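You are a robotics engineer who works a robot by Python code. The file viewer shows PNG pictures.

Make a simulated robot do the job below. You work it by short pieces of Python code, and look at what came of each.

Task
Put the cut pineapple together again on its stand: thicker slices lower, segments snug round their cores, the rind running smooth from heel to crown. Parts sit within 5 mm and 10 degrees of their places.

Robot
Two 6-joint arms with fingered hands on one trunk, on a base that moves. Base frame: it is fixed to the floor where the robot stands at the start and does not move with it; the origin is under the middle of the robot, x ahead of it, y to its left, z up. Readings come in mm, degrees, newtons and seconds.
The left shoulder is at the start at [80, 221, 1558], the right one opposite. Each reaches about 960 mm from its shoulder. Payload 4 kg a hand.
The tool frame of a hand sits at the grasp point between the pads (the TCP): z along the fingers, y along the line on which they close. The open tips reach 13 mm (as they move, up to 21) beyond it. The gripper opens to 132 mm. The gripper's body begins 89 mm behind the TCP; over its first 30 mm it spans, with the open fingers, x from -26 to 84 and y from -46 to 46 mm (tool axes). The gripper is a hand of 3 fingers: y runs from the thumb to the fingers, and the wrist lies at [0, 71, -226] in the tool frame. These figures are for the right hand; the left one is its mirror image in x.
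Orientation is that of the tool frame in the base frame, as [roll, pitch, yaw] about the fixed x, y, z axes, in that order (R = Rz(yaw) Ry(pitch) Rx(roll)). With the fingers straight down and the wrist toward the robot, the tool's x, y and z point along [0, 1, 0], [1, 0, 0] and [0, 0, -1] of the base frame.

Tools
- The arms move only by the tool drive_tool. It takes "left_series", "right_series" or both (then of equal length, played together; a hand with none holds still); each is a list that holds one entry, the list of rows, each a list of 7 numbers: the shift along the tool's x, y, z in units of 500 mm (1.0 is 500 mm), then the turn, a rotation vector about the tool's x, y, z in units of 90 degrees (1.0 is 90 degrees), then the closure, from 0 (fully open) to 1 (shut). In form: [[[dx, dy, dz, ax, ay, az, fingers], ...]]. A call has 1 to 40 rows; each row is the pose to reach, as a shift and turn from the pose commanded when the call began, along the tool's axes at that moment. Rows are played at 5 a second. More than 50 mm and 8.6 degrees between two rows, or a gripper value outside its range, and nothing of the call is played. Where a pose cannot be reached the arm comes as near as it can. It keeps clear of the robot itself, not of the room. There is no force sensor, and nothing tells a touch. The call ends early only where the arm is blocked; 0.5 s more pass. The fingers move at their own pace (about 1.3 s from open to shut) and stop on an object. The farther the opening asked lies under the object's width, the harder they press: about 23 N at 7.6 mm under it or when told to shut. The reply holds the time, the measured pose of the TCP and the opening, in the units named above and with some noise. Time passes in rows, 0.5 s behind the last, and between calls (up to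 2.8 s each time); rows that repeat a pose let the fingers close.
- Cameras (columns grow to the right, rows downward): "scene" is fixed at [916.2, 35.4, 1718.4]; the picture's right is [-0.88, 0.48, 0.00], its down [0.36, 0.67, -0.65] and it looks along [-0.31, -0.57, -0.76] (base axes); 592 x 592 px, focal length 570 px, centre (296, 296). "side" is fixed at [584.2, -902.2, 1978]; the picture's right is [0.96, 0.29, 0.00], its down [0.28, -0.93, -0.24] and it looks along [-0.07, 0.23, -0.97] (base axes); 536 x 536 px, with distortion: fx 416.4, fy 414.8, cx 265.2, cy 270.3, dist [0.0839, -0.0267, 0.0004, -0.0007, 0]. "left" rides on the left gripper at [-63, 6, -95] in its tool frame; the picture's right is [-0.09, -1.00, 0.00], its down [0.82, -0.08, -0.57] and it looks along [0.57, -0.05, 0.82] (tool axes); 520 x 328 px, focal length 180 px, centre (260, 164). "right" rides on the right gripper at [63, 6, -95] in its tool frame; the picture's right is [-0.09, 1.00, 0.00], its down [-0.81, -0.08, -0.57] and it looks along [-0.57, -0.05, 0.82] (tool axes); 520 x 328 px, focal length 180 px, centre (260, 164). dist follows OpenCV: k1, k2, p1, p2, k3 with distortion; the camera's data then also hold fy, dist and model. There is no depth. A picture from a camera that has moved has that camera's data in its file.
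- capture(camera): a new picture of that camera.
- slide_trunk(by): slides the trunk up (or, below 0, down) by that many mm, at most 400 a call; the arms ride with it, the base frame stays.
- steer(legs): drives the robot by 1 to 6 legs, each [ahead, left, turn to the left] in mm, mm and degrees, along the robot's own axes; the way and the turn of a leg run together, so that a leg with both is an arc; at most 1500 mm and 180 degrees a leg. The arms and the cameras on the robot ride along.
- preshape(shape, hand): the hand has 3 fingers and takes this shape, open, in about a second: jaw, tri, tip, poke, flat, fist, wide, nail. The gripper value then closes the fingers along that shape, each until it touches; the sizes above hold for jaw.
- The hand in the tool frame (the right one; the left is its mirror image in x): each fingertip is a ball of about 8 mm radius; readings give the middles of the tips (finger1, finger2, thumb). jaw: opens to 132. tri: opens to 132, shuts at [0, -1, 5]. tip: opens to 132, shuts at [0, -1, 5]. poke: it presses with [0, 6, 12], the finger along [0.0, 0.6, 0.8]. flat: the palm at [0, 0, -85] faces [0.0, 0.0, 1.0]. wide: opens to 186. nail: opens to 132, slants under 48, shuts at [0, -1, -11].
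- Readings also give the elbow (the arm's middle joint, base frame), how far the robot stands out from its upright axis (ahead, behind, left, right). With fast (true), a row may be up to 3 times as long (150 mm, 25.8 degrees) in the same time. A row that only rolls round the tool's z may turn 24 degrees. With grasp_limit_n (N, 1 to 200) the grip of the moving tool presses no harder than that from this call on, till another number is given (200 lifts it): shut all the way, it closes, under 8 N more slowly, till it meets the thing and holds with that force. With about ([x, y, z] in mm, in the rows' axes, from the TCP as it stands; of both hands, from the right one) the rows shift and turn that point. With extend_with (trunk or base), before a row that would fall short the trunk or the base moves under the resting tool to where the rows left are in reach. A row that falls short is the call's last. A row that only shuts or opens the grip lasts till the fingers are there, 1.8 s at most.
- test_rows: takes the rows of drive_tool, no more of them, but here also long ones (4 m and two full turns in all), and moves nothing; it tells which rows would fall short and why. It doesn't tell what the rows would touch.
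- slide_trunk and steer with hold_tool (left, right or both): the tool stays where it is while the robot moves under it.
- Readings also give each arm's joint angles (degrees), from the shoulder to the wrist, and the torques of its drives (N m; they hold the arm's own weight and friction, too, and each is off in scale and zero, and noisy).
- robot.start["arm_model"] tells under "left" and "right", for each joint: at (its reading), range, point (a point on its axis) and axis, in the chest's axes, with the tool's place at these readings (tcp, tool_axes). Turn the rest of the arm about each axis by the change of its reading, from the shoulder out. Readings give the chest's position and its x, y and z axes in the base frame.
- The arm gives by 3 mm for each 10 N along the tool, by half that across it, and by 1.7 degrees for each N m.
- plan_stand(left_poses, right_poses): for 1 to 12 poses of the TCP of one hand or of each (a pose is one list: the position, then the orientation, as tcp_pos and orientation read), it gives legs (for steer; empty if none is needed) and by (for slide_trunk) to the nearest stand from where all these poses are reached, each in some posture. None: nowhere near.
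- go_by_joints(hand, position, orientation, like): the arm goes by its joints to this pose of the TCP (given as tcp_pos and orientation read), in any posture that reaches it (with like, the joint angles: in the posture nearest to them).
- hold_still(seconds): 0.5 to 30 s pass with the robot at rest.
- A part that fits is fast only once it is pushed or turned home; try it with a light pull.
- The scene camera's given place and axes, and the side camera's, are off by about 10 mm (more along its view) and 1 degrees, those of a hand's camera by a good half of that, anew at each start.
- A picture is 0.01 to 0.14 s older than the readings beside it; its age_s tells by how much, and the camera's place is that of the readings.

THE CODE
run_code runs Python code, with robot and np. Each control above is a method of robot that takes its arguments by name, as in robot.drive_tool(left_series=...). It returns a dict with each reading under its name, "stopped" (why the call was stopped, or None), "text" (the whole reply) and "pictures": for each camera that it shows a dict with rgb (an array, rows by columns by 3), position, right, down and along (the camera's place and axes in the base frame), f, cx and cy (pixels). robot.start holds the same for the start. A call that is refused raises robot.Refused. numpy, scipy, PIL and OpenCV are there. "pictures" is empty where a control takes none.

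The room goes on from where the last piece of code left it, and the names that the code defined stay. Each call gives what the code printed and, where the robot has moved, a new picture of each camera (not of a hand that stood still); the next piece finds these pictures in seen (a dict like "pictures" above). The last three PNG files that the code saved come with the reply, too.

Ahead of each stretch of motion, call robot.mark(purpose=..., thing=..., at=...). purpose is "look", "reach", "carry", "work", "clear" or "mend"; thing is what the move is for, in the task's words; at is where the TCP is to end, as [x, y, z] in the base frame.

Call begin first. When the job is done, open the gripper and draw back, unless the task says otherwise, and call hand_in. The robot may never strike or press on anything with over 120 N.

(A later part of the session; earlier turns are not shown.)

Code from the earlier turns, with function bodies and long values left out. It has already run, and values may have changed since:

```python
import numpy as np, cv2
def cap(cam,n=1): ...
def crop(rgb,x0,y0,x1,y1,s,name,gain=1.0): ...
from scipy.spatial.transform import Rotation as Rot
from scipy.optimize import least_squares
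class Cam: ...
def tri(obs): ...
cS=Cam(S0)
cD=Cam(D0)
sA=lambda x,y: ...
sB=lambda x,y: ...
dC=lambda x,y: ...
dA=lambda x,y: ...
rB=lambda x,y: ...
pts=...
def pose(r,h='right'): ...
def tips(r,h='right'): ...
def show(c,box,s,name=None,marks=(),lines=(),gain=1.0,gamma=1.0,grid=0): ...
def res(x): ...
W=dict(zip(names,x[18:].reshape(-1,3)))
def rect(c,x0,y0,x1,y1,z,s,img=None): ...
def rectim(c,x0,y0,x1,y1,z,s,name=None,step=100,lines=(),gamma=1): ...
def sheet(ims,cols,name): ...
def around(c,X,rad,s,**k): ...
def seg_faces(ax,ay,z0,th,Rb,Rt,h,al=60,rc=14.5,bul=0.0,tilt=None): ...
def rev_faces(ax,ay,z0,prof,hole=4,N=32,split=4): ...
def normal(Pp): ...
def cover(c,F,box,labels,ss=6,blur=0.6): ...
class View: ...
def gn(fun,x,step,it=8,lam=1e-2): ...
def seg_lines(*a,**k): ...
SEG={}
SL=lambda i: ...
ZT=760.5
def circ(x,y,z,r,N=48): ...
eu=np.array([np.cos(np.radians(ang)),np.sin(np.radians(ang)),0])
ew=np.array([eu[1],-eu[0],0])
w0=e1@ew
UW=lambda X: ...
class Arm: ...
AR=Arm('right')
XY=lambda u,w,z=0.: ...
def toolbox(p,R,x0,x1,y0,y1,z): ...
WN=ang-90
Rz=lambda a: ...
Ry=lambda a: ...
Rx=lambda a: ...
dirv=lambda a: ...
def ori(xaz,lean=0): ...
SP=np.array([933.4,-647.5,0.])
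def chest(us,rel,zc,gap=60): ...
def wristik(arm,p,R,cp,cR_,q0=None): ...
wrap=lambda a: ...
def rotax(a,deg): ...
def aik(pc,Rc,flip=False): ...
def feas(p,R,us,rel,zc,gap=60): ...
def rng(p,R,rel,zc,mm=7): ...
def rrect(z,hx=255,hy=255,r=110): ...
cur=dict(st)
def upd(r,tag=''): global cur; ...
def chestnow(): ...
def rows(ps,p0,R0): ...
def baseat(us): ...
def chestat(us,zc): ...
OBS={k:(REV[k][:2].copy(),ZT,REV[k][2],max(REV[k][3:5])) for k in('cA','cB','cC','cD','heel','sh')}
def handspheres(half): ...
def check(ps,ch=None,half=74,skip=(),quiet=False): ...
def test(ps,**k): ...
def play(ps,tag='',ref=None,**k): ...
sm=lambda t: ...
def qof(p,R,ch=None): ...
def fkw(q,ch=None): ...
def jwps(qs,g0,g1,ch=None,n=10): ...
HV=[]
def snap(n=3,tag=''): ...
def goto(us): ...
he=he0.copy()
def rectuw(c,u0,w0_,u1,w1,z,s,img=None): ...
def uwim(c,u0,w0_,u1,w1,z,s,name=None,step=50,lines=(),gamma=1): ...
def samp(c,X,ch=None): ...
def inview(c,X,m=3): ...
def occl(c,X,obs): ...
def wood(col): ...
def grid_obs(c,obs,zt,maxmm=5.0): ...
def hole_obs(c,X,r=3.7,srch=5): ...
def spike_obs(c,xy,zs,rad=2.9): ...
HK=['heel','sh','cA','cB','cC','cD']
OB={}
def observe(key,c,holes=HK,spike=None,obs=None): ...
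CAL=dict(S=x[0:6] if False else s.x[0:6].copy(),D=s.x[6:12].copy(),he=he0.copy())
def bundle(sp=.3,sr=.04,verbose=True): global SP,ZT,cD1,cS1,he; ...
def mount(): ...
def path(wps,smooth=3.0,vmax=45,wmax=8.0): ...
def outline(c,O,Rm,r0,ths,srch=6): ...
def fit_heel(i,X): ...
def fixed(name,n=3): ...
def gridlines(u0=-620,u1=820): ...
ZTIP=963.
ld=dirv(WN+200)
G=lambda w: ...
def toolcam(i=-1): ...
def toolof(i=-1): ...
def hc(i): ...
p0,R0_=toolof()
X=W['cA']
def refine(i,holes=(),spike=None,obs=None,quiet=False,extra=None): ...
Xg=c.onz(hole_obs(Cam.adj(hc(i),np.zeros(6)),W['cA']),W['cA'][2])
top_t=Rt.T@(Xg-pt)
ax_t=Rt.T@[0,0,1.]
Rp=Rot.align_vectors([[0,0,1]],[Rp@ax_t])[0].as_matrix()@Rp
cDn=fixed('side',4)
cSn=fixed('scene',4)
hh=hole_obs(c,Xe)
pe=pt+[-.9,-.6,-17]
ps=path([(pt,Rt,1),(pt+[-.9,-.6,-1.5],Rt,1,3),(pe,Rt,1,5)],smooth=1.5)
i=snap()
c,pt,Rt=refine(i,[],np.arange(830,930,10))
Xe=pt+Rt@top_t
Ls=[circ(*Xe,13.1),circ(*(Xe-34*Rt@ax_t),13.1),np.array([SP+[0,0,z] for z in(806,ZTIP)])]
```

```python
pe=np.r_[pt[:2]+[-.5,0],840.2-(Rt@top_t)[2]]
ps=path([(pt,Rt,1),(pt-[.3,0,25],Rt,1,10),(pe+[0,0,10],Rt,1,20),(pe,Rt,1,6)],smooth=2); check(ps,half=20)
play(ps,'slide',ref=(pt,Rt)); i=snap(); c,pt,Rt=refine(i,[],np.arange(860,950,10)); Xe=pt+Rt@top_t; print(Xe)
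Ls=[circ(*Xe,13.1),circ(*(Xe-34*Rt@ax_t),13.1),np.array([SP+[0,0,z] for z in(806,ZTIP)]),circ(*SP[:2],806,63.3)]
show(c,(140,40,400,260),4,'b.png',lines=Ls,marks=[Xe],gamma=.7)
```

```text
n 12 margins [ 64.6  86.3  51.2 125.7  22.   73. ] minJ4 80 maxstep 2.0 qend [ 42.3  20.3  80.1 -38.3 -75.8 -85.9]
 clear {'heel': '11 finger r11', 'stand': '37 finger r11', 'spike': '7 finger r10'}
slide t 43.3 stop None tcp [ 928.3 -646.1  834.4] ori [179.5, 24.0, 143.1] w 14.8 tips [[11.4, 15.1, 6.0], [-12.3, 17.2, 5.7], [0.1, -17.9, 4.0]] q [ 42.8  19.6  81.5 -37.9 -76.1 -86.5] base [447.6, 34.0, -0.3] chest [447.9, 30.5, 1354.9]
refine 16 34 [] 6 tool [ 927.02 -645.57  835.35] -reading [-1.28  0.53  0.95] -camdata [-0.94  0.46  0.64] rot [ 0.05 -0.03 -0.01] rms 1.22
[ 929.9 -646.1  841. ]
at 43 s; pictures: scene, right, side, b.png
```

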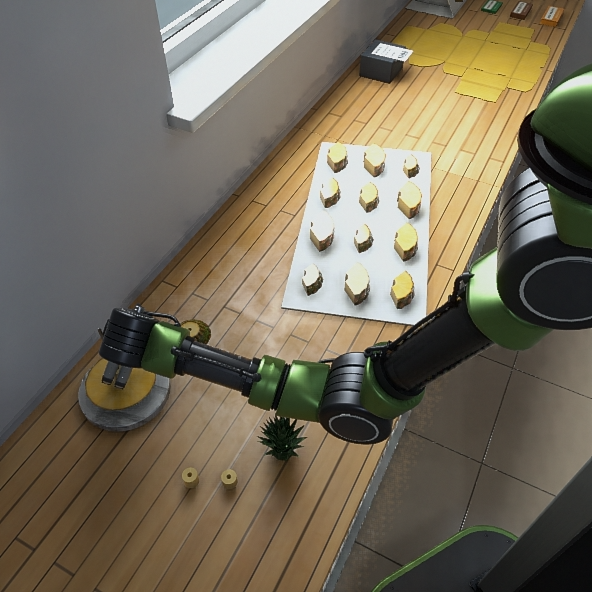

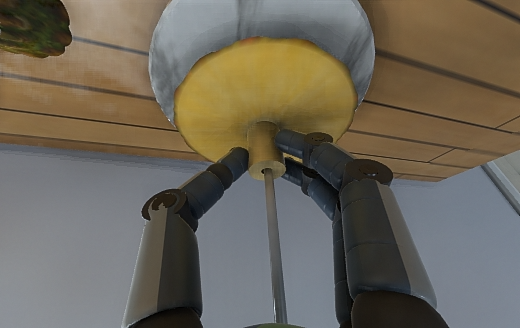

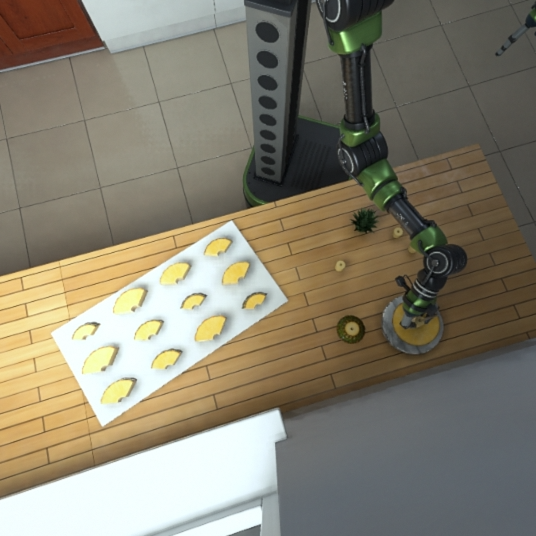

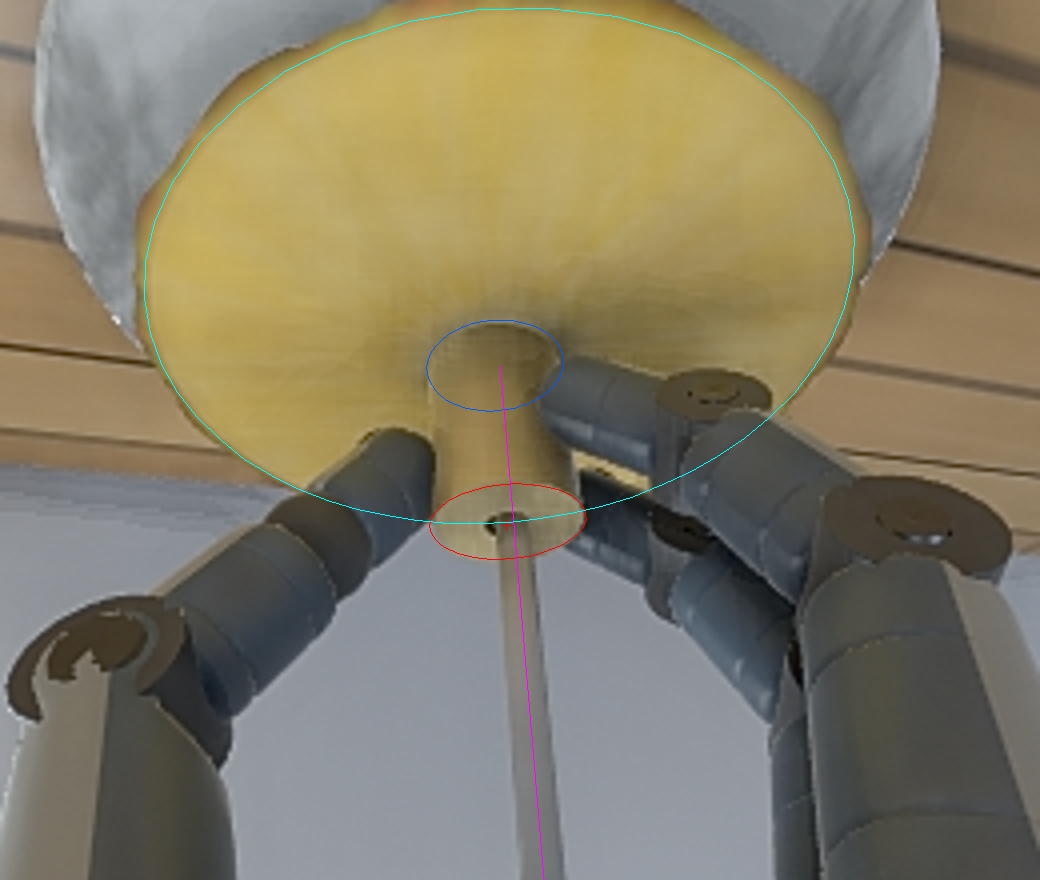

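```python
cS1=cS.adj(CAL['S']); cD1=cD.adj(CAL['D'])
for k in('b1','b2','b3','b4'): W[k]=tri([(cS1,pts[k][0]),(cD1,pts[k][1])])[0]; print(W[k])
ZB=np.mean([W[k][2] for k in('b1','b2','b3','b4')]); bc=np.array([W[k][:2] for k in('b1','b2','b3','b4')],np.float32)
LV={5:0,6:0,10:0,1:1,3:1,11:1,0:2,7:2,8:2,2:3,4:3,9:3}
SH=[dict(Rb=64.6,Rt=63.7,h=33.8),dict(Rb=63.6,Rt=58.7,h=29.8),dict(Rb=58.6,Rt=52,h=26),dict(Rb=51.7,Rt=42,h=22.1)]; AL_=57.2
def sfaces(lv,x,z0): s_=SH[lv]; return seg_faces(x[0],x[1],z0,x[2],s_['Rb'],s_['Rt'],s_['h'],AL_,bul=.5)
def slines(lv,x,z0): s_=SH[lv]; return seg_lines(x[0],x[1],z0,x[2],s_['Rb'],s_['Rt'],s_['h'],AL_,bul=.5)
SG={}
for k in range(12):
    x=SEG[k][:3]+[-3,3,0]; mk=lambda x:sfaces(LV[k],x,ZB)
    for rep in range(2):
        V=[View(cS1,mk(x),.4,3),View(cD1,mk(x),.75,3)]
        x,e=gn(lambda x:np.r_[V[0].res(mk(x)),1.5*V[1].res(mk(x))],x,[.6,.6,1],it=5)
    SG[k]=x; print(k,x,round(e,1))
    OBS['s%d'%k]=(x[:2]+dirv(x[2])[:2]*32,ZB,ZB+SH[LV[k]]['h'],SH[LV[k]]['Rb']*.86)
def touchY(X,R,al,rb=8.):
    a=np.radians(al); Ys=np.arange(90,0,-.05); r=np.hypot(X,Ys); th=np.arctan2(Ys,X)
    s=np.clip(X*np.cos(a)+Ys*np.sin(a),0,R); d=np.where(th<a,r-R,np.hypot(X-s*np.cos(a),Ys-s*np.sin(a))); return Ys[np.argmax(d<rb)]
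def grasp(lv,opt,mode,lean,depth,dl=2.5):
    "tool pose in the segment's frame (apex at the origin, bisector along x) and the width"
    s_=SH[lv]; zc=s_['h']-depth; Rz_=lambda z:s_['Rb']+(s_['Rt']-s_['Rb'])*z/s_['h']+.4; sl=np.arctan((s_['Rb']-s_['Rt'])/s_['h']); rb=8/np.cos(sl)
    sg=-1 if opt==2 else 1; dx=12*np.cos(np.radians(lean)); dz=12*np.sin(np.radians(lean)); Xc=lambda z:Rz_(z)*np.cos(np.radians(AL_))
    th=np.array([Xc(zc)+dl,-sg*touchY(Xc(zc)+dl,Rz_(zc),AL_,rb),zc])
    if mode=='straddle':
        Xs=Xc(zc)+np.arange(-4,8,.1); e=[touchY(X-dx,Rz_(zc+dz),AL_)-touchY(X+dx,Rz_(zc-dz),AL_,rb) for X in Xs]; X=Xs[np.argmin(np.abs(e))]
        fm=np.array([X,sg*touchY(X+dx,Rz_(zc-dz),AL_,rb),zc])
    else:
        X=Xc(zc+dz)+dl; fm=np.array([X+dx,sg*touchY(X,Rz_(zc+dz),AL_,rb),zc])
    y=(fm-th); wd=np.linalg.norm(y); yaz=np.degrees(np.arctan2(y[1],y[0]))
    R=ori(yaz+90,lean if opt==2 else -lean)
    return (fm+th)/2-R@[0,0,4.6],R,wd-16
def inworld(g,x,z0): return np.r_[x[:2],z0]+Rz(x[2])@g[0],Rz(x[2])@g[1]
for lv in range(4): print(lv,[(grasp(lv,2,m,6,11)[0],round(grasp(lv,2,m,6,11)[2],1)) for m in('straddle','two')])
def stations(poses,zc,mm=8):
    def mg(u):
        m=99
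        for p,R in poses:
            q=qof(p,R,chestat(u,zc))
            if q is None: return -99
            k=AR.margin(q); k[2]=q[2]-20; m=min(m,k.min())
        return m
    return ' '.join('%d:%d'%(u,m) for u in range(-700,801,50) for m in[mg(u)] if m>=mm)
g=grasp(0,2,'straddle',6,12); g1=grasp(0,1,'two',27,14)
for zc in(1300,1354):
    print(zc)
    for k,gg in((6,g),(10,g),(5,g1)): p,R=inworld(gg,SG[k],ZB); print(' seg',k,stations([(p,R),(p+[0,0,70],R)],zc))
    for b,gg in((300,g),(60,g1),(180,g)): p,R=inworld(gg,np.r_[SP[:2],WN+b],806); print(' place',b,stations([(p,R),(p+[0,0,50]+dirv(WN+b)*30,R)],zc))
```

```text
[ 572.6 -685.4  763.4]
[ 333.7 -492.8  768.1]
[ -51.4 -975.7  764.9]
[  190.5 -1165.7   766. ]
0 [ 344.4 -615.4  132.7] 14.6
1 [ 428.7 -674.1  143.2] 14.3
2 [ 499.9 -734.7  137.8] 14.4
3 [ 256.2 -730.8  139.8] 14.0
4 [ 327.5 -790.8  134. ] 15.1
5 [ 414.8 -852.8  144.8] 14.5
6 [ 166.  -844.9  146.7] 15.3
7 [ 238.5 -908.3  140.2] 14.7
8 [ 315.  -972.6  135.1] 13.8
9 [  63.2 -961.7  136.4] 14.7
10 [  150.9 -1023.4   147.7] 14.7
11 [  226.  -1088.1   141.3] 14.8
0 [(array([37.6,  4.1, 27.4]), np.float64(99.2)), (array([43.8,  0. , 27.4]), np.float64(108.0))]
1 [(array([35.8,  4.1, 23.4]), np.float64(93.7)), (array([41.9,  0.1, 23.4]), np.float64(102.2))]
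2 [(array([32.7,  4.1, 19.6]), np.float64(84.4)), (array([38.8,  0.2, 19.6]), np.float64(92.8))]
3 [(array([28.6,  4.1, 15.7]), np.float64(72.0)), (array([34.4,  0.3, 15.7]), np.float64(80.4))]
1300
 seg 6 -350:9 -300:15 -250:19 -200:23 -150:22 -100:14
 seg 10 -550:8 -500:11 -450:14 -400:18 -350:21 -300:24 -250:27 -200:23 -150:18 -100:13 -50:9
 seg 5 -700:37 -650:48 -600:43 -550:39 -500:35 -450:31 -400:28 -350:23 -300:19 -250:14 -200:9
 place 300 200:8 250:13 300:17 350:22 400:26 450:31 500:32 550:28 600:24 650:9
 place 60 400:13 450:22 500:27 550:22 600:19 650:16 700:13 750:11
 place 180 500:9 550:12 600:16 650:20 700:24 750:23 800:18
1354
 seg 6 -400:11 -350:17 -300:23 -250:28 -200:31 -150:22 -100:14
 seg 10 -650:9 -600:11 -550:14 -500:18 -450:21 -400:25 -350:29 -300:32 -250:29 -200:23 -150:18 -100:13 -50:9
 seg 5 -700:24 -650:39 -600:50 -550:46 -500:43 -450:39 -400:35 -350:30 -300:26 -250:20 -200:15 -150:10
 place 300 200:11 250:16 300:21 350:25 400:30 450:35 500:32 550:27 600:14
 place 60 500:11 550:15 600:15 650:12
 place 180 400:8 450:11 500:15 550:18 600:22 650:26 700:27 750:23 800:18
at 43 s; pictures: none, as the robot has not moved
```

```python
ZB=764.8; ZL=[806.,839.8,869.6,895.6,917.7]
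def usnow(): return (np.array(cur['chest position'])+np.array(cur['chest axes']).T@[75,-220,0])@eu
def goto(us):
    cp,cR_=chestnow(); hd=np.degrees(np.arctan2(cR_[1,0],cR_[0,0])); d=Rz(hd).T@(baseat(us)+[4.5,-1,0]-cp*[1,1,0])
    return upd(robot.steer(legs=[[float(d[0]),float(d[1]),float(-hd) if abs(hd)>1.5 else 0.]]),'steer')
def mark(purpose,thing,p): robot.mark(purpose=purpose,thing=thing,at=[round(float(v),1) for v in p])
OBS['core']=(SP[:2],806,840,13.2)
p0,R0_=pt,Rt; pd=p0-[0,0,.9]; pb=p0+ld*55+[0,0,45]
ps1=[(pd,R0_,1),(pd,R0_,G(50))]+path([(pd,R0_,G(50)),(p0+ld*15+[0,0,18],R0_,G(50),15),(pb,R0_,G(50),30)],smooth=2); check(ps1[2:],half=33)
g=grasp(0,2,'straddle',6,12); pg,Rg=inworld(g,SG[6],ZB); us=-170; sh=(usnow()-us)*eu; hov=pg+[0,0,70]+dirv(SG[6][2])*8
ps2=path([(pb,R0_,G(50)),(pb+ld*50+[0,0,10],R0_,G(50)),(hov+sh,Rg,G(124))]); check(ps2,half=70)
check([(hov+sh*t,Rg) for t in(0,)],chestat(us,1354),half=70); print(usnow(),UW(hov+sh),hov)
mark('clear','core of the lowest slice',pb); play(ps1,'release',ref=(p0,R0_)); i=snap()
mark('reach','segment of the lowest slice',pg); p0,R0_=toolof()
play(path([(p0,R0_,G(50)),(p0+ld*50+[0,0,10],R0_,G(50)),(hov+sh,Rg,G(124))]),'reach',ref=(p0,R0_)); i2=snap()
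goto(us); i3=snap()
show(hc(i3),(60,0,460,260),3.5,'b.png',lines=slines(0,SG[6],ZB),gamma=1.3)
show(hc(i2),(0,0,520,328),2.5,'a.png',lines=sum([slines(LV[k],SG[k],ZB) for k in(0,1,2,4,5)],[]),gamma=1.3)
```

```text
n 6 margins [ 63.7  79.   48.9 125.8  31.   78.8] minJ4 81 maxstep 5.0 qend [ 43.3  13.   98.1 -36.8 -84.  -93.2]
 clear {'heel': '14 finger r0', 'stand': '40 finger r0', 'spike': '18 palm r0', 'core': '10 finger r1'}
 n 11 margins [ 25.1  54.   21.  127.3  28.3  32.9] minJ4 100 maxstep 7.0 qend [  81.9  -12.   126.   -21.8  -79.7 -139.1]
 clear {'crown': '45 finger r5'}
 n 1 margins [ 24.4  53.6  20.6 142.3  35.4  32.4] minJ4 126 maxstep 0 qend [  82.6  -12.4  126.4  -21.7  -79.6 -139.6]
 clear {}
328.5694142136334 [145.9 182.8] [ 125.6 -823.2  861.2]
release t 46.5 stop None tcp [ 882.1 -612.9  880.6] ori [179.4, 23.9, 143.3] w 51.0 tips [[12.5, 33.0, 5.7], [-12.0, 33.0, 5.5], [-0.6, -33.8, 4.1]] q [ 43.6  12.2  99.5 -36.5 -84.  -93.7] base [447.6, 34.0, -0.3] chest [447.8, 30.5, 1354.9]
reach t 49.7 stop None tcp [ 543.4 -547.1  859.4] ori [-179.9, 6.3, 146.3] w 126.1 tips [[11.8, 71.8, 5.1], [-12.6, 71.0, 5.1], [-0.2, -72.3, 4.1]] q [  82.3  -12.2  126.   -21.5  -79.2 -139.2] base [447.6, 34.0, -0.3] chest [447.6, 28.8, 1354.5]
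steer t 53.1 stop None tcp [ 123.5 -823.3  860. ] ori [-179.9, 6.3, 145.9] w 126.1 tips [[11.8, 71.8, 5.1], [-12.6, 71.0, 5.1], [-0.2, -72.3, 4.1]] q [  82.3  -12.2  126.   -21.5  -79.2 -139.2] base [31.0, -242.3, -0.6] chest [31.1, -245.0, 1355.9]
at 53 s; pictures: scene, right, left, side, b.png, a.png
```

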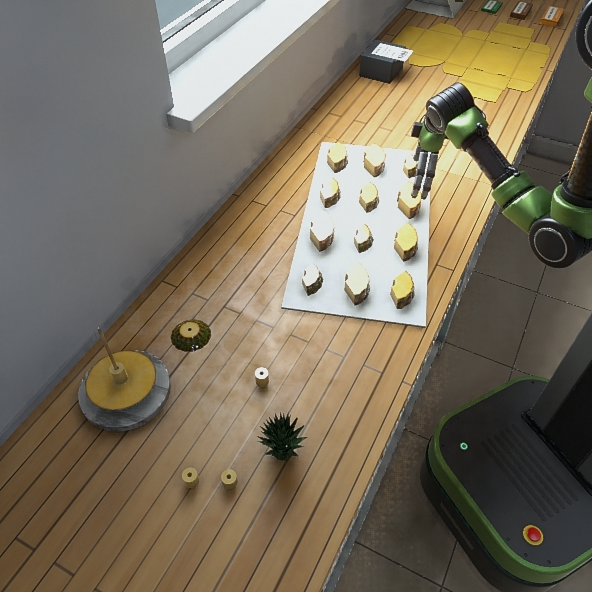

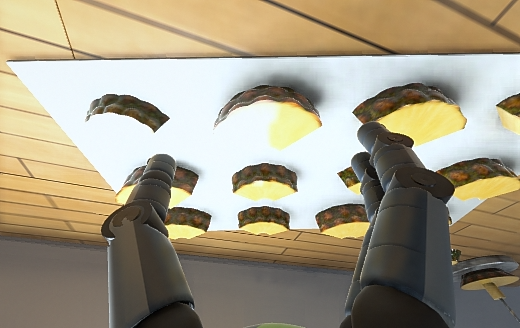

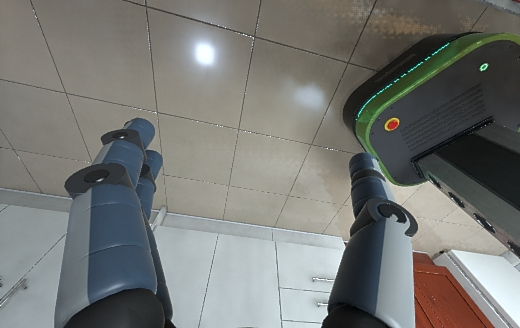

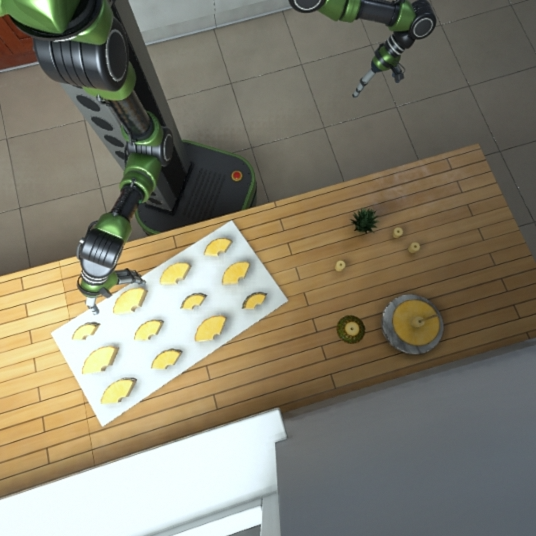

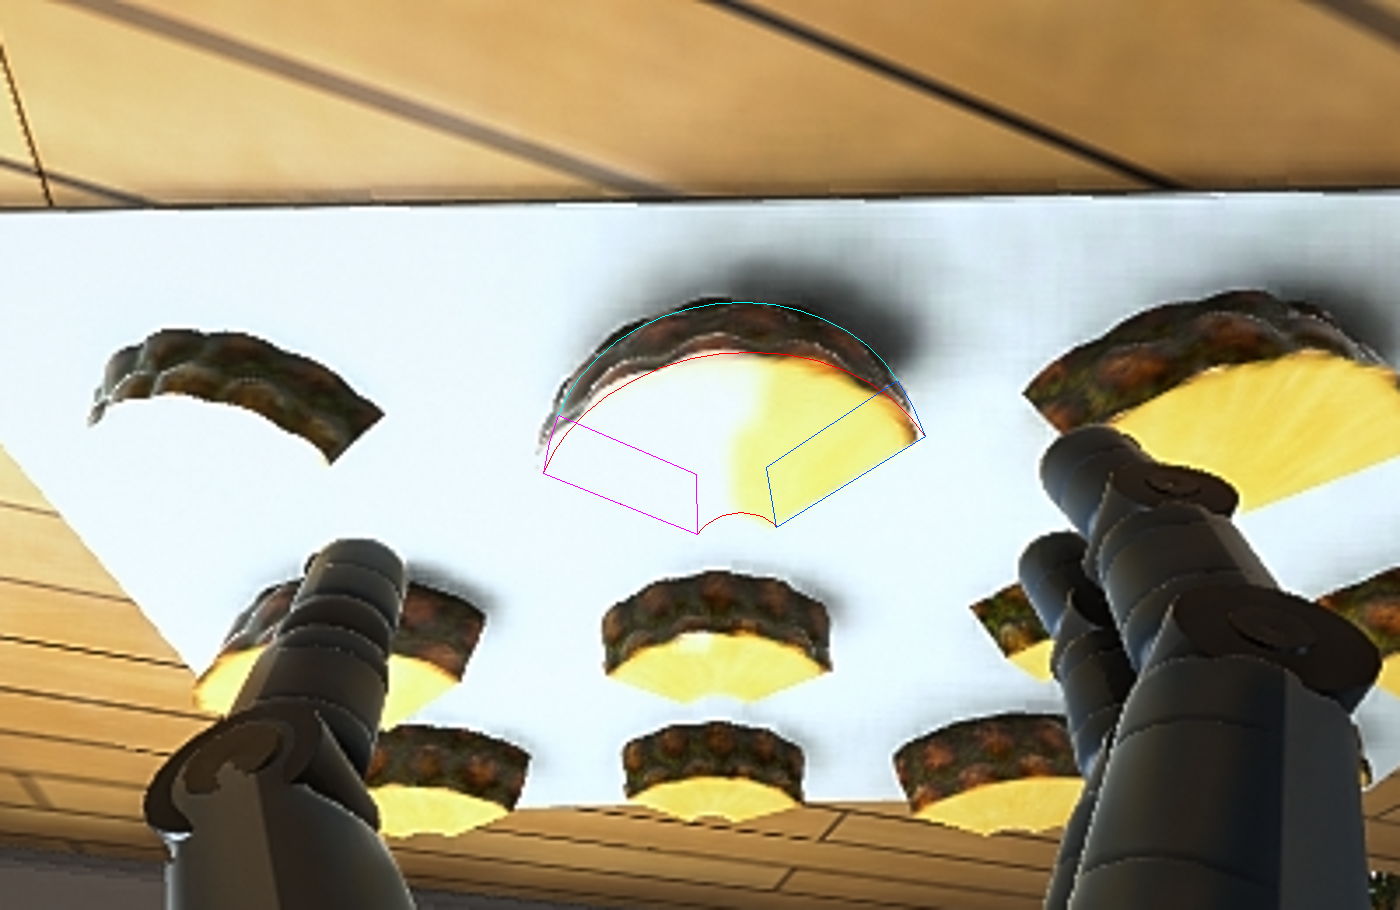

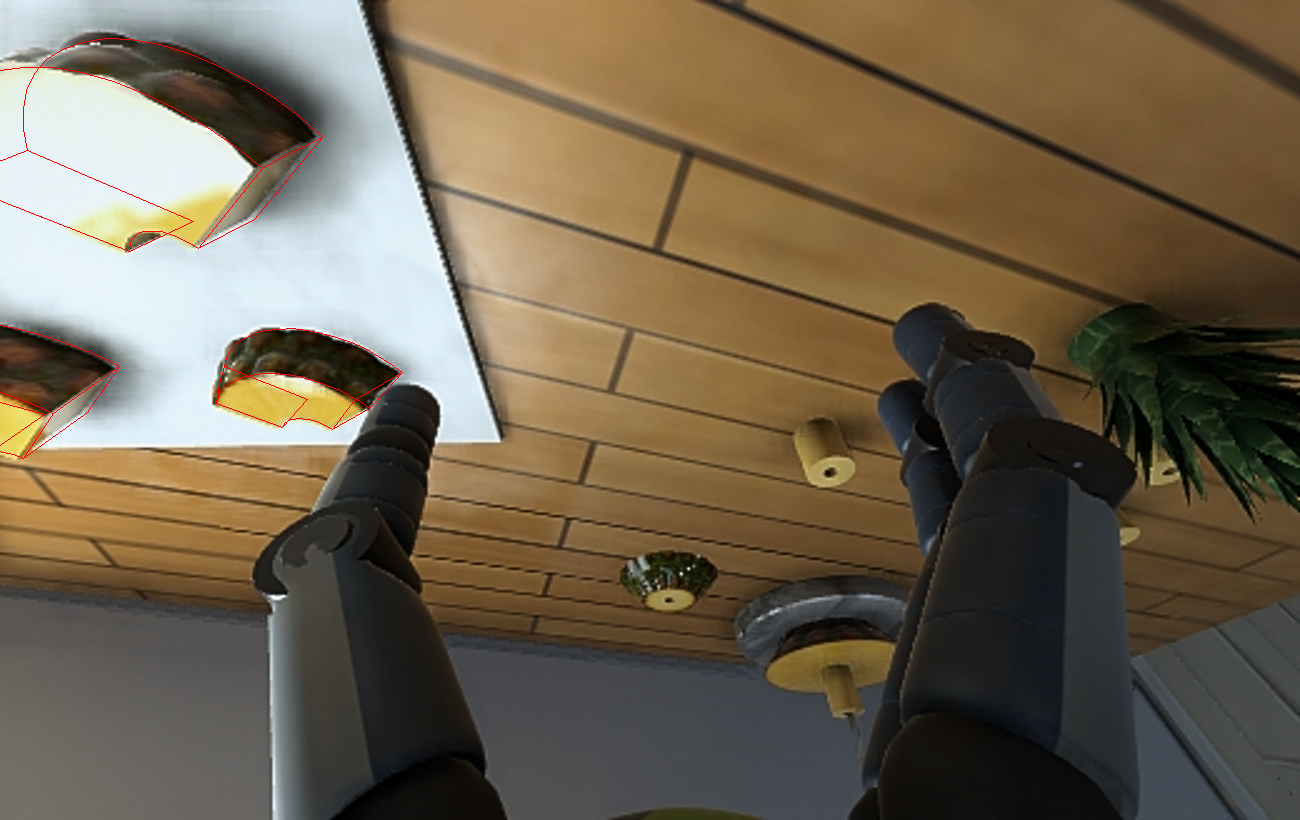

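```python
HK0=list(HK)
observe(i2,hc(i2),['sh','cB']); observe(i3,hc(i3),[]); observe(14,hc(14),[],np.arange(830,950,10),obs=[OBS['stand'],OBS['sh']]); observe(12,hc(12),['cA','sh'])
for k in OB:
    if not isinstance(k,str):
        t_,R_=mount(); p,R=toolof(k); c=HV[k]['cam'].copy(); HV[k].setdefault('cam0',HV[k]['cam'])
_b=bundle
def midcam(k):
    t,R=mount(); p,Rt=toolof(k); c=HV[k]['cam'].copy(); c.pos=p+Rt@t; c.R=Rt@R; return c
def bundle2(**kw):
    keep={k:HV[k]['cam'] for k in OB if not isinstance(k,str)}; new={k:midcam(k) for k in keep}
    for k in keep: HV[k]['cam']=new[k]
    try: _b(sp=.55,sr=.09,**kw)
    finally:
        for k in keep: HV[k]['cam']=keep[k]
bundle2()
c2=refine(i2,['sh','cB'])[0]; c3=refine(i3)[0]
```

```text
18 72 {'sh': array([-0.4,  0. ]), 'cB': array([-0.9,  0.1])} 0 
19 35 {} 0 
14 50 {} 12 5.699298401560441
12 15 {'cA': array([-1.6,  1.6]), 'sh': array([-3.3,  2.9])} 0 
S [0.22, 0.36, 0.65] spike mean 0.02
D [0.13, 0.4, None] 
0 [0.55, 0.24, None] 
1 [0.81, 0.35, 4.08] spike mean -0.42
2 [0.17, None, 3.24] spike mean -0.40
3 [0.2, 0.23, 0.19] spike mean -0.07
4 [0.21, 0.14, None] 
7 [0.36, None, 0.54] spike mean 0.01
10 [0.47, 0.05, 0.27] spike mean 0.01
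11 [0.21, 0.2, None] 
18 [0.51, 0.8, None] 
19 [1.82, None, None] 
14 [0.27, None, 0.57] spike mean 0.01
12 [0.92, 0.16, None] 
tips [-0.3 -0.8 -0.6 -0.1  2.9 -0.3  1.1 -0.3 -0.1  0.5  0.5 -0.3  1.2 -0.6  0.6 -0.4]
cost 187.53472377389846 he [-2.5  -0.46 -7.96 -0.32  0.42  0.1 ] +- [0.59 0.74 0.8  0.04 0.05 0.04] ZT 760.71 +- 0.96 spike [ 931.66 -646.1     0.  ] [0.67 0.64]
S [-11.95 -10.7   13.05  -0.08   0.     0.18] D [  1.13  -0.8  -10.5    0.27  -0.74  -0.13]
{'heel': array([1054.13, -504.86,  786.46]), 'sh': array([ 771.54, -712.28,  780.83]), 'cA': array([ 737.13, -824.28,  794.64]), 'cB': array([ 691.91, -540.62,  790.36]), 'cC': array([ 887.68, -419.92,  786.66]), 'cD': array([ 830.57, -386.74,  782.7 ])}
[[-0.26 -0.06 -0.88 -0.02 -0.04  0.03]
 [-0.29  0.39  0.59 -0.04  0.01 -0.08]
 [-0.12  0.   -0.07  0.01 -0.06  0.02]
 [-0.    0.28  0.71 -0.01  0.02  0.02]
 [ 0.16 -0.14 -0.01  0.04  0.01 -0.01]
 [ 0.09 -0.24 -0.41  0.04 -0.02 -0.01]
 [ 0.26 -0.46  0.4   0.02  0.04  0.05]
 [-0.4   0.47 -0.03 -0.08 -0.07  0.01]
 [-0.02  0.55  0.12  0.04  0.01  0.  ]
 [ 0.26 -0.27  0.18 -0.02  0.03  0.03]
 [-0.04  0.07 -0.5   0.02  0.02 -0.04]
 [ 0.3  -0.58 -0.22 -0.02  0.05 -0.04]]
refine 18 72 ['sh', 'cB'] 0 tool [ 543.61 -547.48  859.48] -reading [ 0.21 -0.38  0.08] -camdata [ 0.42 -0.18  0.43] rot [0.05 0.02 0.01] rms 0.43
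refine 19 34 [] 0 tool [ 123.82 -823.07  859.85] -reading [ 0.32  0.23 -0.15] -camdata [ 0.25  0.21 -0.58] rot [-0.02  0.04  0.03] rms 1.27
at 53 s; pictures: none, as the robot has not moved
```

```python
def fingermask(i,c=None,extra=0):
    c=c or hc(i); p,R=toolof(i); m=np.zeros(c.img.shape[:2],np.uint8); c0=hc(i)
    for tp in HV[i]['tips']:
        sg=np.sign(tp[1]); h=abs(tp[1]); kn=max(h+2,h*.62+30)
        ch=[(tp,9.5),([tp[0],sg*(h*.55+kn*.45),-10],11.5),([tp[0],sg*kn,-34],13.5),([tp[0],sg*(kn*.5+17),-65],14)]
        for (a,ra),(b,rb) in zip(ch[:-1],ch[1:]):
            for t in np.linspace(0,1,12):
                X=p+R@(np.array(a)*(1-t)+np.array(b)*t); r=ra*(1-t)+rb*t+extra; d=X-c0.pos
                e1=np.cross(d,[0,0,1.]); e1/=np.linalg.norm(e1); e2=np.cross(d,e1); e2/=np.linalg.norm(e2); an=np.linspace(0,6.28,14)[:,None]
                cv2.fillPoly(m,[np.round(c0.proj(X+r*(np.cos(an)*e1+np.sin(an)*e2))).astype(np.int32)],1)
    return m>0
m2=fingermask(i2); m3=fingermask(i3)
def fitfull(k,views):
    s_=SH[LV[k]]; x=np.r_[SG[k],s_['Rb'],s_['Rt'],s_['h'],AL_,ZB,14.5]
    mk=lambda x:seg_faces(x[0],x[1],x[7],x[2],x[3],x[4],x[5],x[6],x[8],bul=.5)
    for rep in range(2):
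        V=[View(cS1,mk(x),.4,3),View(cD1,mk(x),.75,3)]+[View(c,mk(x),.5,3,4,m) for c,m in views]
        x,e=gn(lambda x:np.concatenate([w*v.res(mk(x)) for v,w in zip(V,[1,1.5,.6,.6])]),x,[.5,.5,.8,.5,.5,.5,.8,.5,.6],it=5)
    print(k,x,round(e,1)); return x
xs={k:fitfull(k,v) for k,v in((1,[(c2,m2)]),(2,[(c2,m2)]),(6,[(c3,m3)]),(3,[(c3,m3)]),(7,[(c3,m3)]),(8,[(c3,m3)]),(9,[(c3,m3)]))}
fl=lambda x:seg_lines(x[0],x[1],x[7],x[2],x[3],x[4],x[5],x[6],x[8],bul=.5)
show(c2,(0,0,180,190),5,'a.png',lines=fl(xs[1])+fl(xs[2]),gamma=1.3)
show(c3,(190,65,490,245),5,'b.png',lines=fl(xs[6])+fl(xs[3])+fl(xs[7])+fl(xs[8]),gamma=1.3)
```

```text
1 [ 429.2 -673.1  144.2   57.5   57.6   31.6   57.7  765.5   13.8] 14.5
2 [ 499.3 -734.9  137.7   50.8   40.8   21.6   58.6  766.5   13.2] 15.3
6 [ 165.9 -847.7  143.3   65.5   64.8   33.3   53.4  766.1   14.5] 14.5
3 [ 255.1 -730.7  140.4   62.1   57.3   31.5   58.7  764.8   13.2] 12.9
7 [ 238.6 -909.2  141.1   57.6   50.9   26.8   57.6  765.2   14. ] 13.3
8 [ 314.7 -973.4  135.5   57.4   50.7   26.3   58.   766.1   13.3] 14.0
9 [  61.6 -963.6  134.5   51.2   41.4   21.8   55.8  765.3   13.5] 14.8
at 53 s; pictures: a.png, b.png
```

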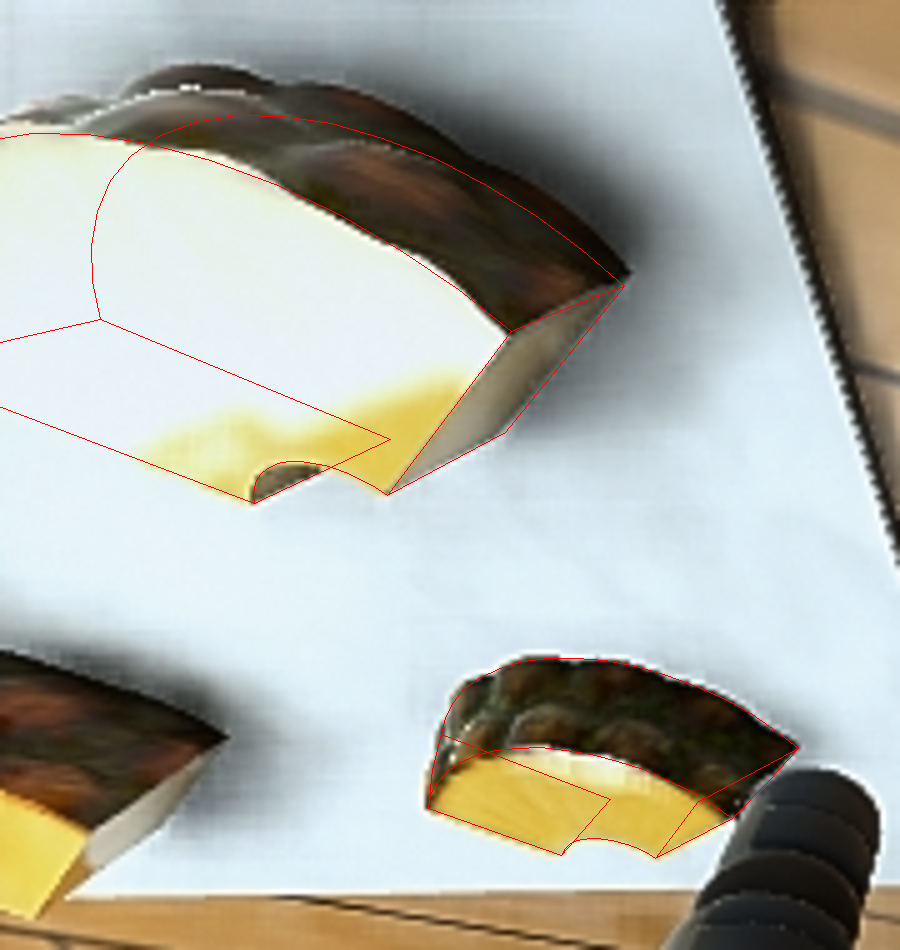

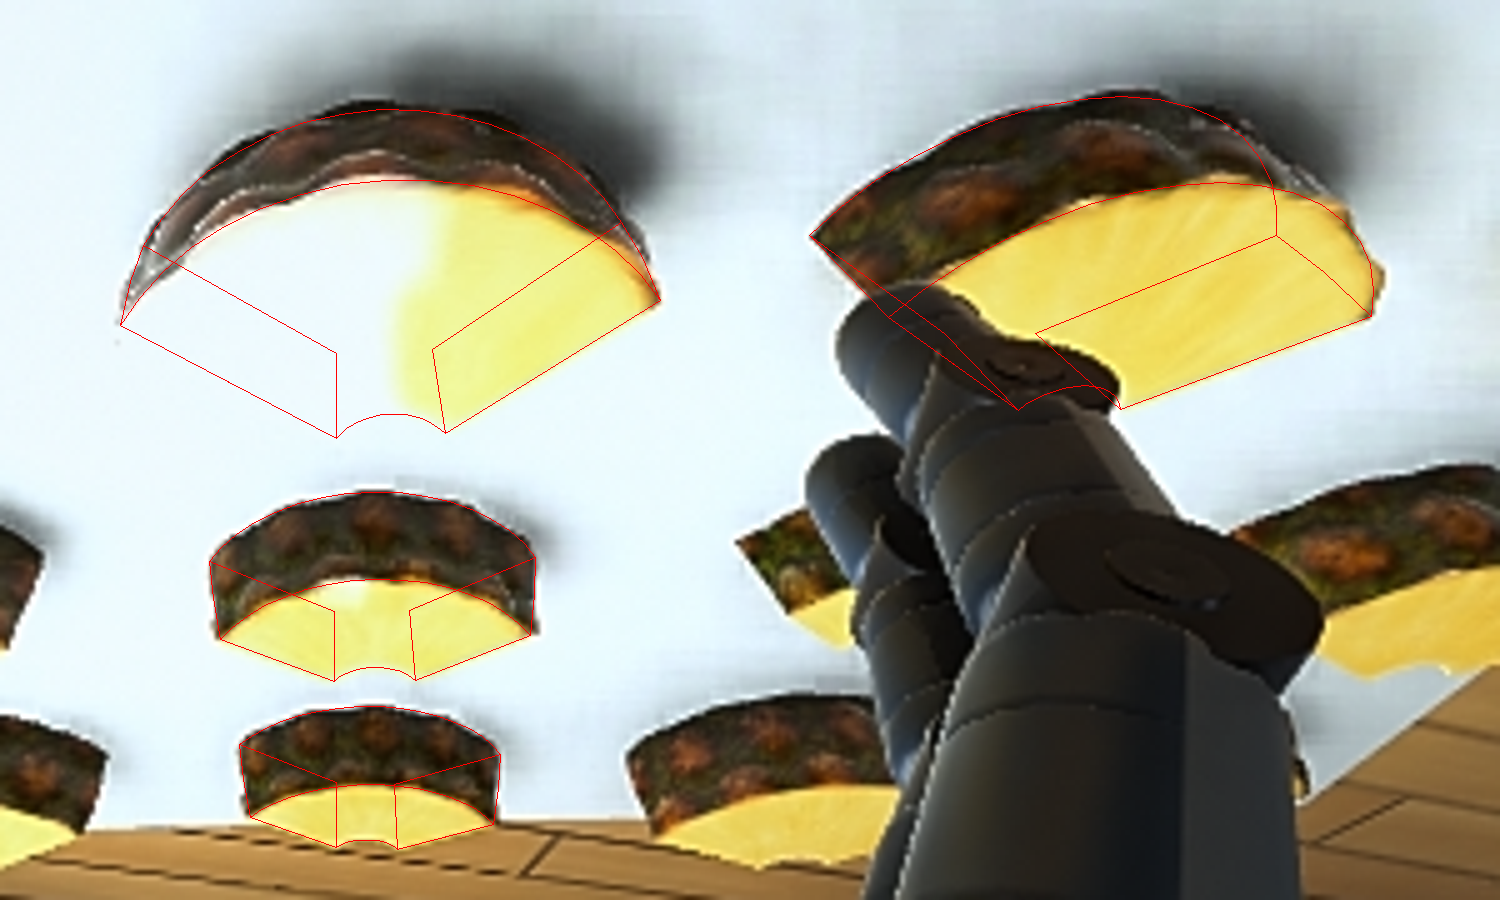

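```python
ZB=765.5; AL_=58.; RC=13.7; ZL=[806.6,840.4,870.2,896.2,918.2]
SH=[dict(Rb=64.3,Rt=63.3,h=33.8),dict(Rb=63.1,Rt=58.,h=29.9),dict(Rb=58.,Rt=51.3,h=26),dict(Rb=51.2,Rt=41.5,h=22.1)]
def sfaces(lv,x,z0): s_=SH[lv]; return seg_faces(x[0],x[1],z0,x[2],s_['Rb'],s_['Rt'],s_['h'],AL_,RC,bul=.5)
def slines(lv,x,z0): s_=SH[lv]; return seg_lines(x[0],x[1],z0,x[2],s_['Rb'],s_['Rt'],s_['h'],AL_,RC,bul=.5)
for k in range(12):
    x=SG[k].copy(); mk=lambda x:sfaces(LV[k],x,ZB)
    for rep in range(2):
        V=[View(cS1,mk(x),.4,3),View(cD1,mk(x),.75,3)]
        x,e=gn(lambda x:np.r_[V[0].res(mk(x)),1.5*V[1].res(mk(x))],x,[.5,.5,.8],it=5)
    SG[k]=x; print(k,x,round(e,1),xs[k][:3] if k in xs else '')
for k in ('sh','cB','cC','cD'): OBS[k]=(W[k][:2].copy(),ZT,W[k][2],OBS[k][3])
OBS['stand']=(SP[:2],ZT,780.7,86); OBS['spike']=(SP[:2],780,963.5,3); OBS['heel']=(SP[:2],780,806.6,65); OBS['core']=(SP[:2],806,840.4,13.2); ZTIP=963.5
show(c3,(200,70,340,165),10,'b.png',lines=slines(0,SG[6],ZB),gamma=2.5,grid=10)
show(c3,(20,65,490,245),3.3,'a.png',lines=sum([slines(LV[k],SG[k],ZB) for k in(9,3,7,8,10,11,4,5)],[]),gamma=1.3)
```

```text
0 [ 343.7 -616.1  132.9] 14.5 
1 [ 428.5 -674.6  144.1] 14.0 [ 429.2 -673.1  144.2]
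2 [ 499.6 -735.6  137.9] 13.9 [ 499.3 -734.9  137.7]
3 [ 255.4 -731.7  139.9] 13.8 [ 255.1 -730.7  140.4]
4 [ 327.  -792.1  134.4] 15.0 
5 [ 414.1 -854.5  144.5] 14.2 
6 [ 165.1 -846.3  146.9] 15.0 [ 165.9 -847.7  143.3]
7 [ 237.9 -909.7  140.2] 14.5 [ 238.6 -909.2  141.1]
8 [ 314.7 -973.9  135.6] 13.8 [ 314.7 -973.4  135.5]
9 [  62.7 -963.3  137.4] 15.4 [  61.6 -963.6  134.5]
10 [  150.2 -1025.3   148. ] 14.3 
11 [  225.5 -1089.7   141.5] 14.8
at 53 s; pictures: b.png, a.png
```

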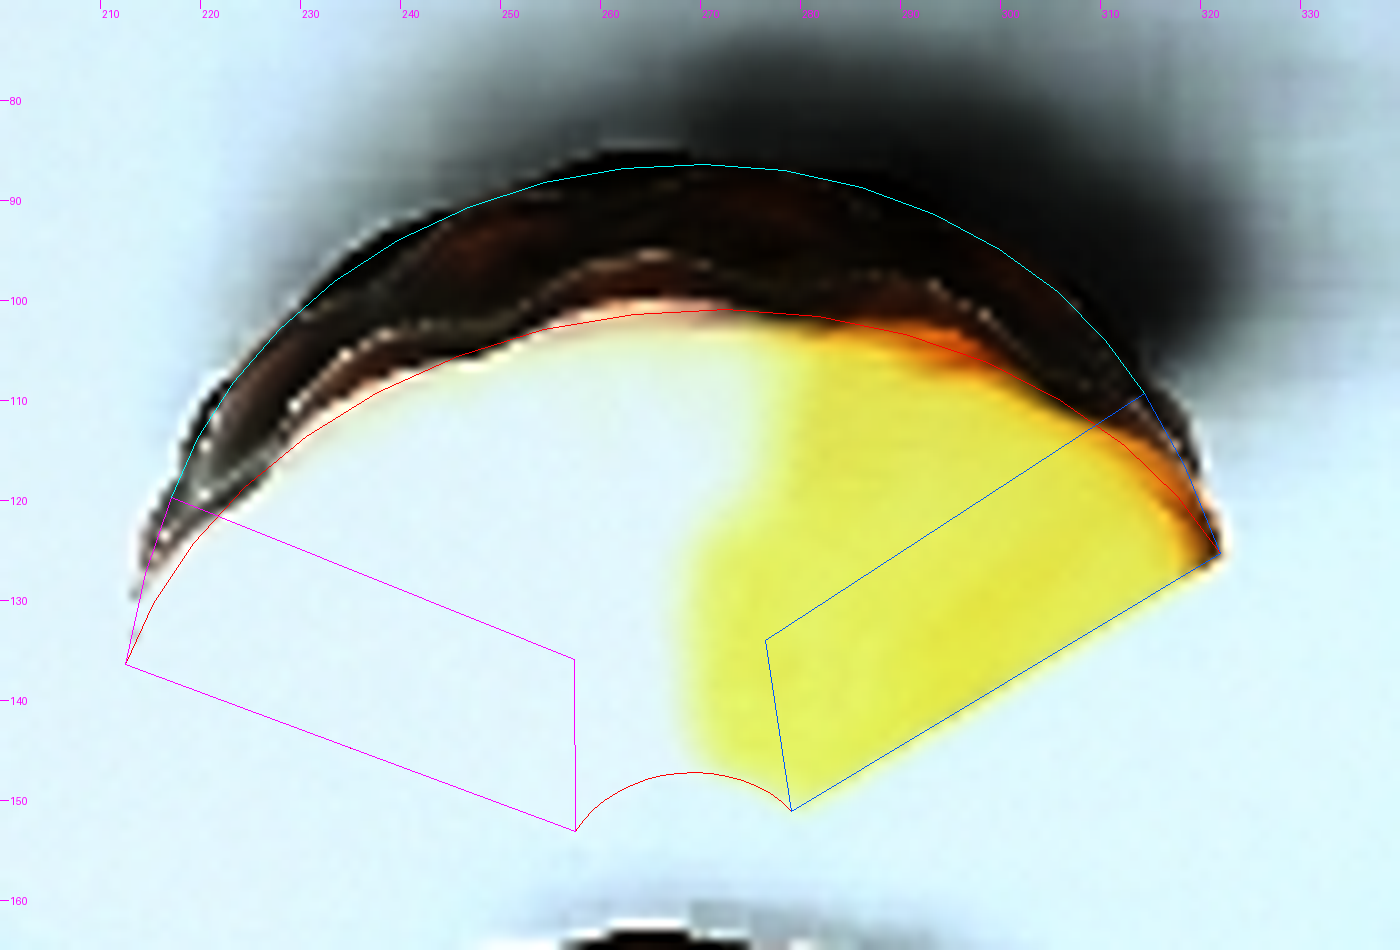

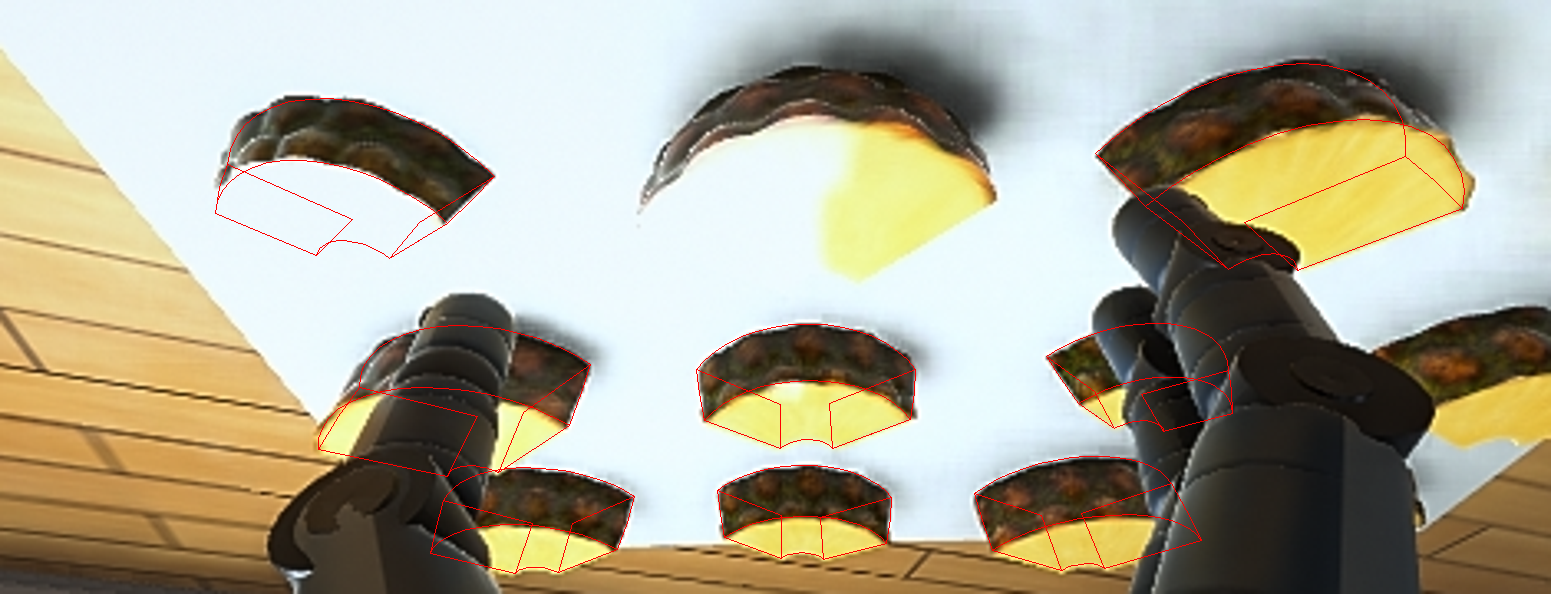

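```python
g=grasp(0,2,'straddle',6,12); pg,Rg=inworld(g,SG[6],ZB); print(g)
_,pt,Rt=HV[i3]['ref']
ps=path([(pt,Rt,G(124)),(pg+[0,0,25],Rg,G(124),20),(pg,Rg,G(124),10)],smooth=2); check(ps,half=71,skip=('s6',))
play(ps,'down',ref=(pt,Rt)); i=snap(); c,pt,Rt=refine(i); print(pt-pg)
show(c,(110,70,430,230),4.5,'b.png',lines=slines(0,SG[6],ZB),marks=list(pt+HV[i]['tips']@Rt.T),gamma=1.3)
```

```text
(array([36.8,  4.1, 26.4]), array([[ 1. , -0. , -0.1],
       [-0. , -1. ,  0. ],
       [-0.1,  0. , -1. ]]), np.float64(99.60038927270465))
 n 7 margins [ 25.9  53.   22.2 140.1  36.4  34.2] minJ4 115 maxstep 3.0 qend [  79.9  -13.   114.8  -23.9  -69.  -133.2]
 clear {'table': '17 finger r6', 's3': '20 finger r6', 's9': '21 finger r6'}
down t 54.8 stop None tcp [ 132.  -830.7  790.5] ori [-180.0, 6.1, 146.7] w 126.1 tips [[11.8, 71.8, 5.1], [-12.6, 71.0, 5.1], [-0.2, -72.3, 4.1]] q [  81.1  -13.3  115.3  -23.1  -68.7 -134.1] base [31.0, -242.3, -0.6] chest [31.7, -245.1, 1354.5]
refine 20 14 [] 0 tool [ 131.78 -829.64  791.44] -reading [-0.22  1.06  0.94] -camdata [ 0.06 -0.93 -0.66] rot [-0.09  0.01 -0.  ] rms 1.54
[-0.3  0.1 -0.4]
at 55 s; pictures: scene, right, side, b.png
```

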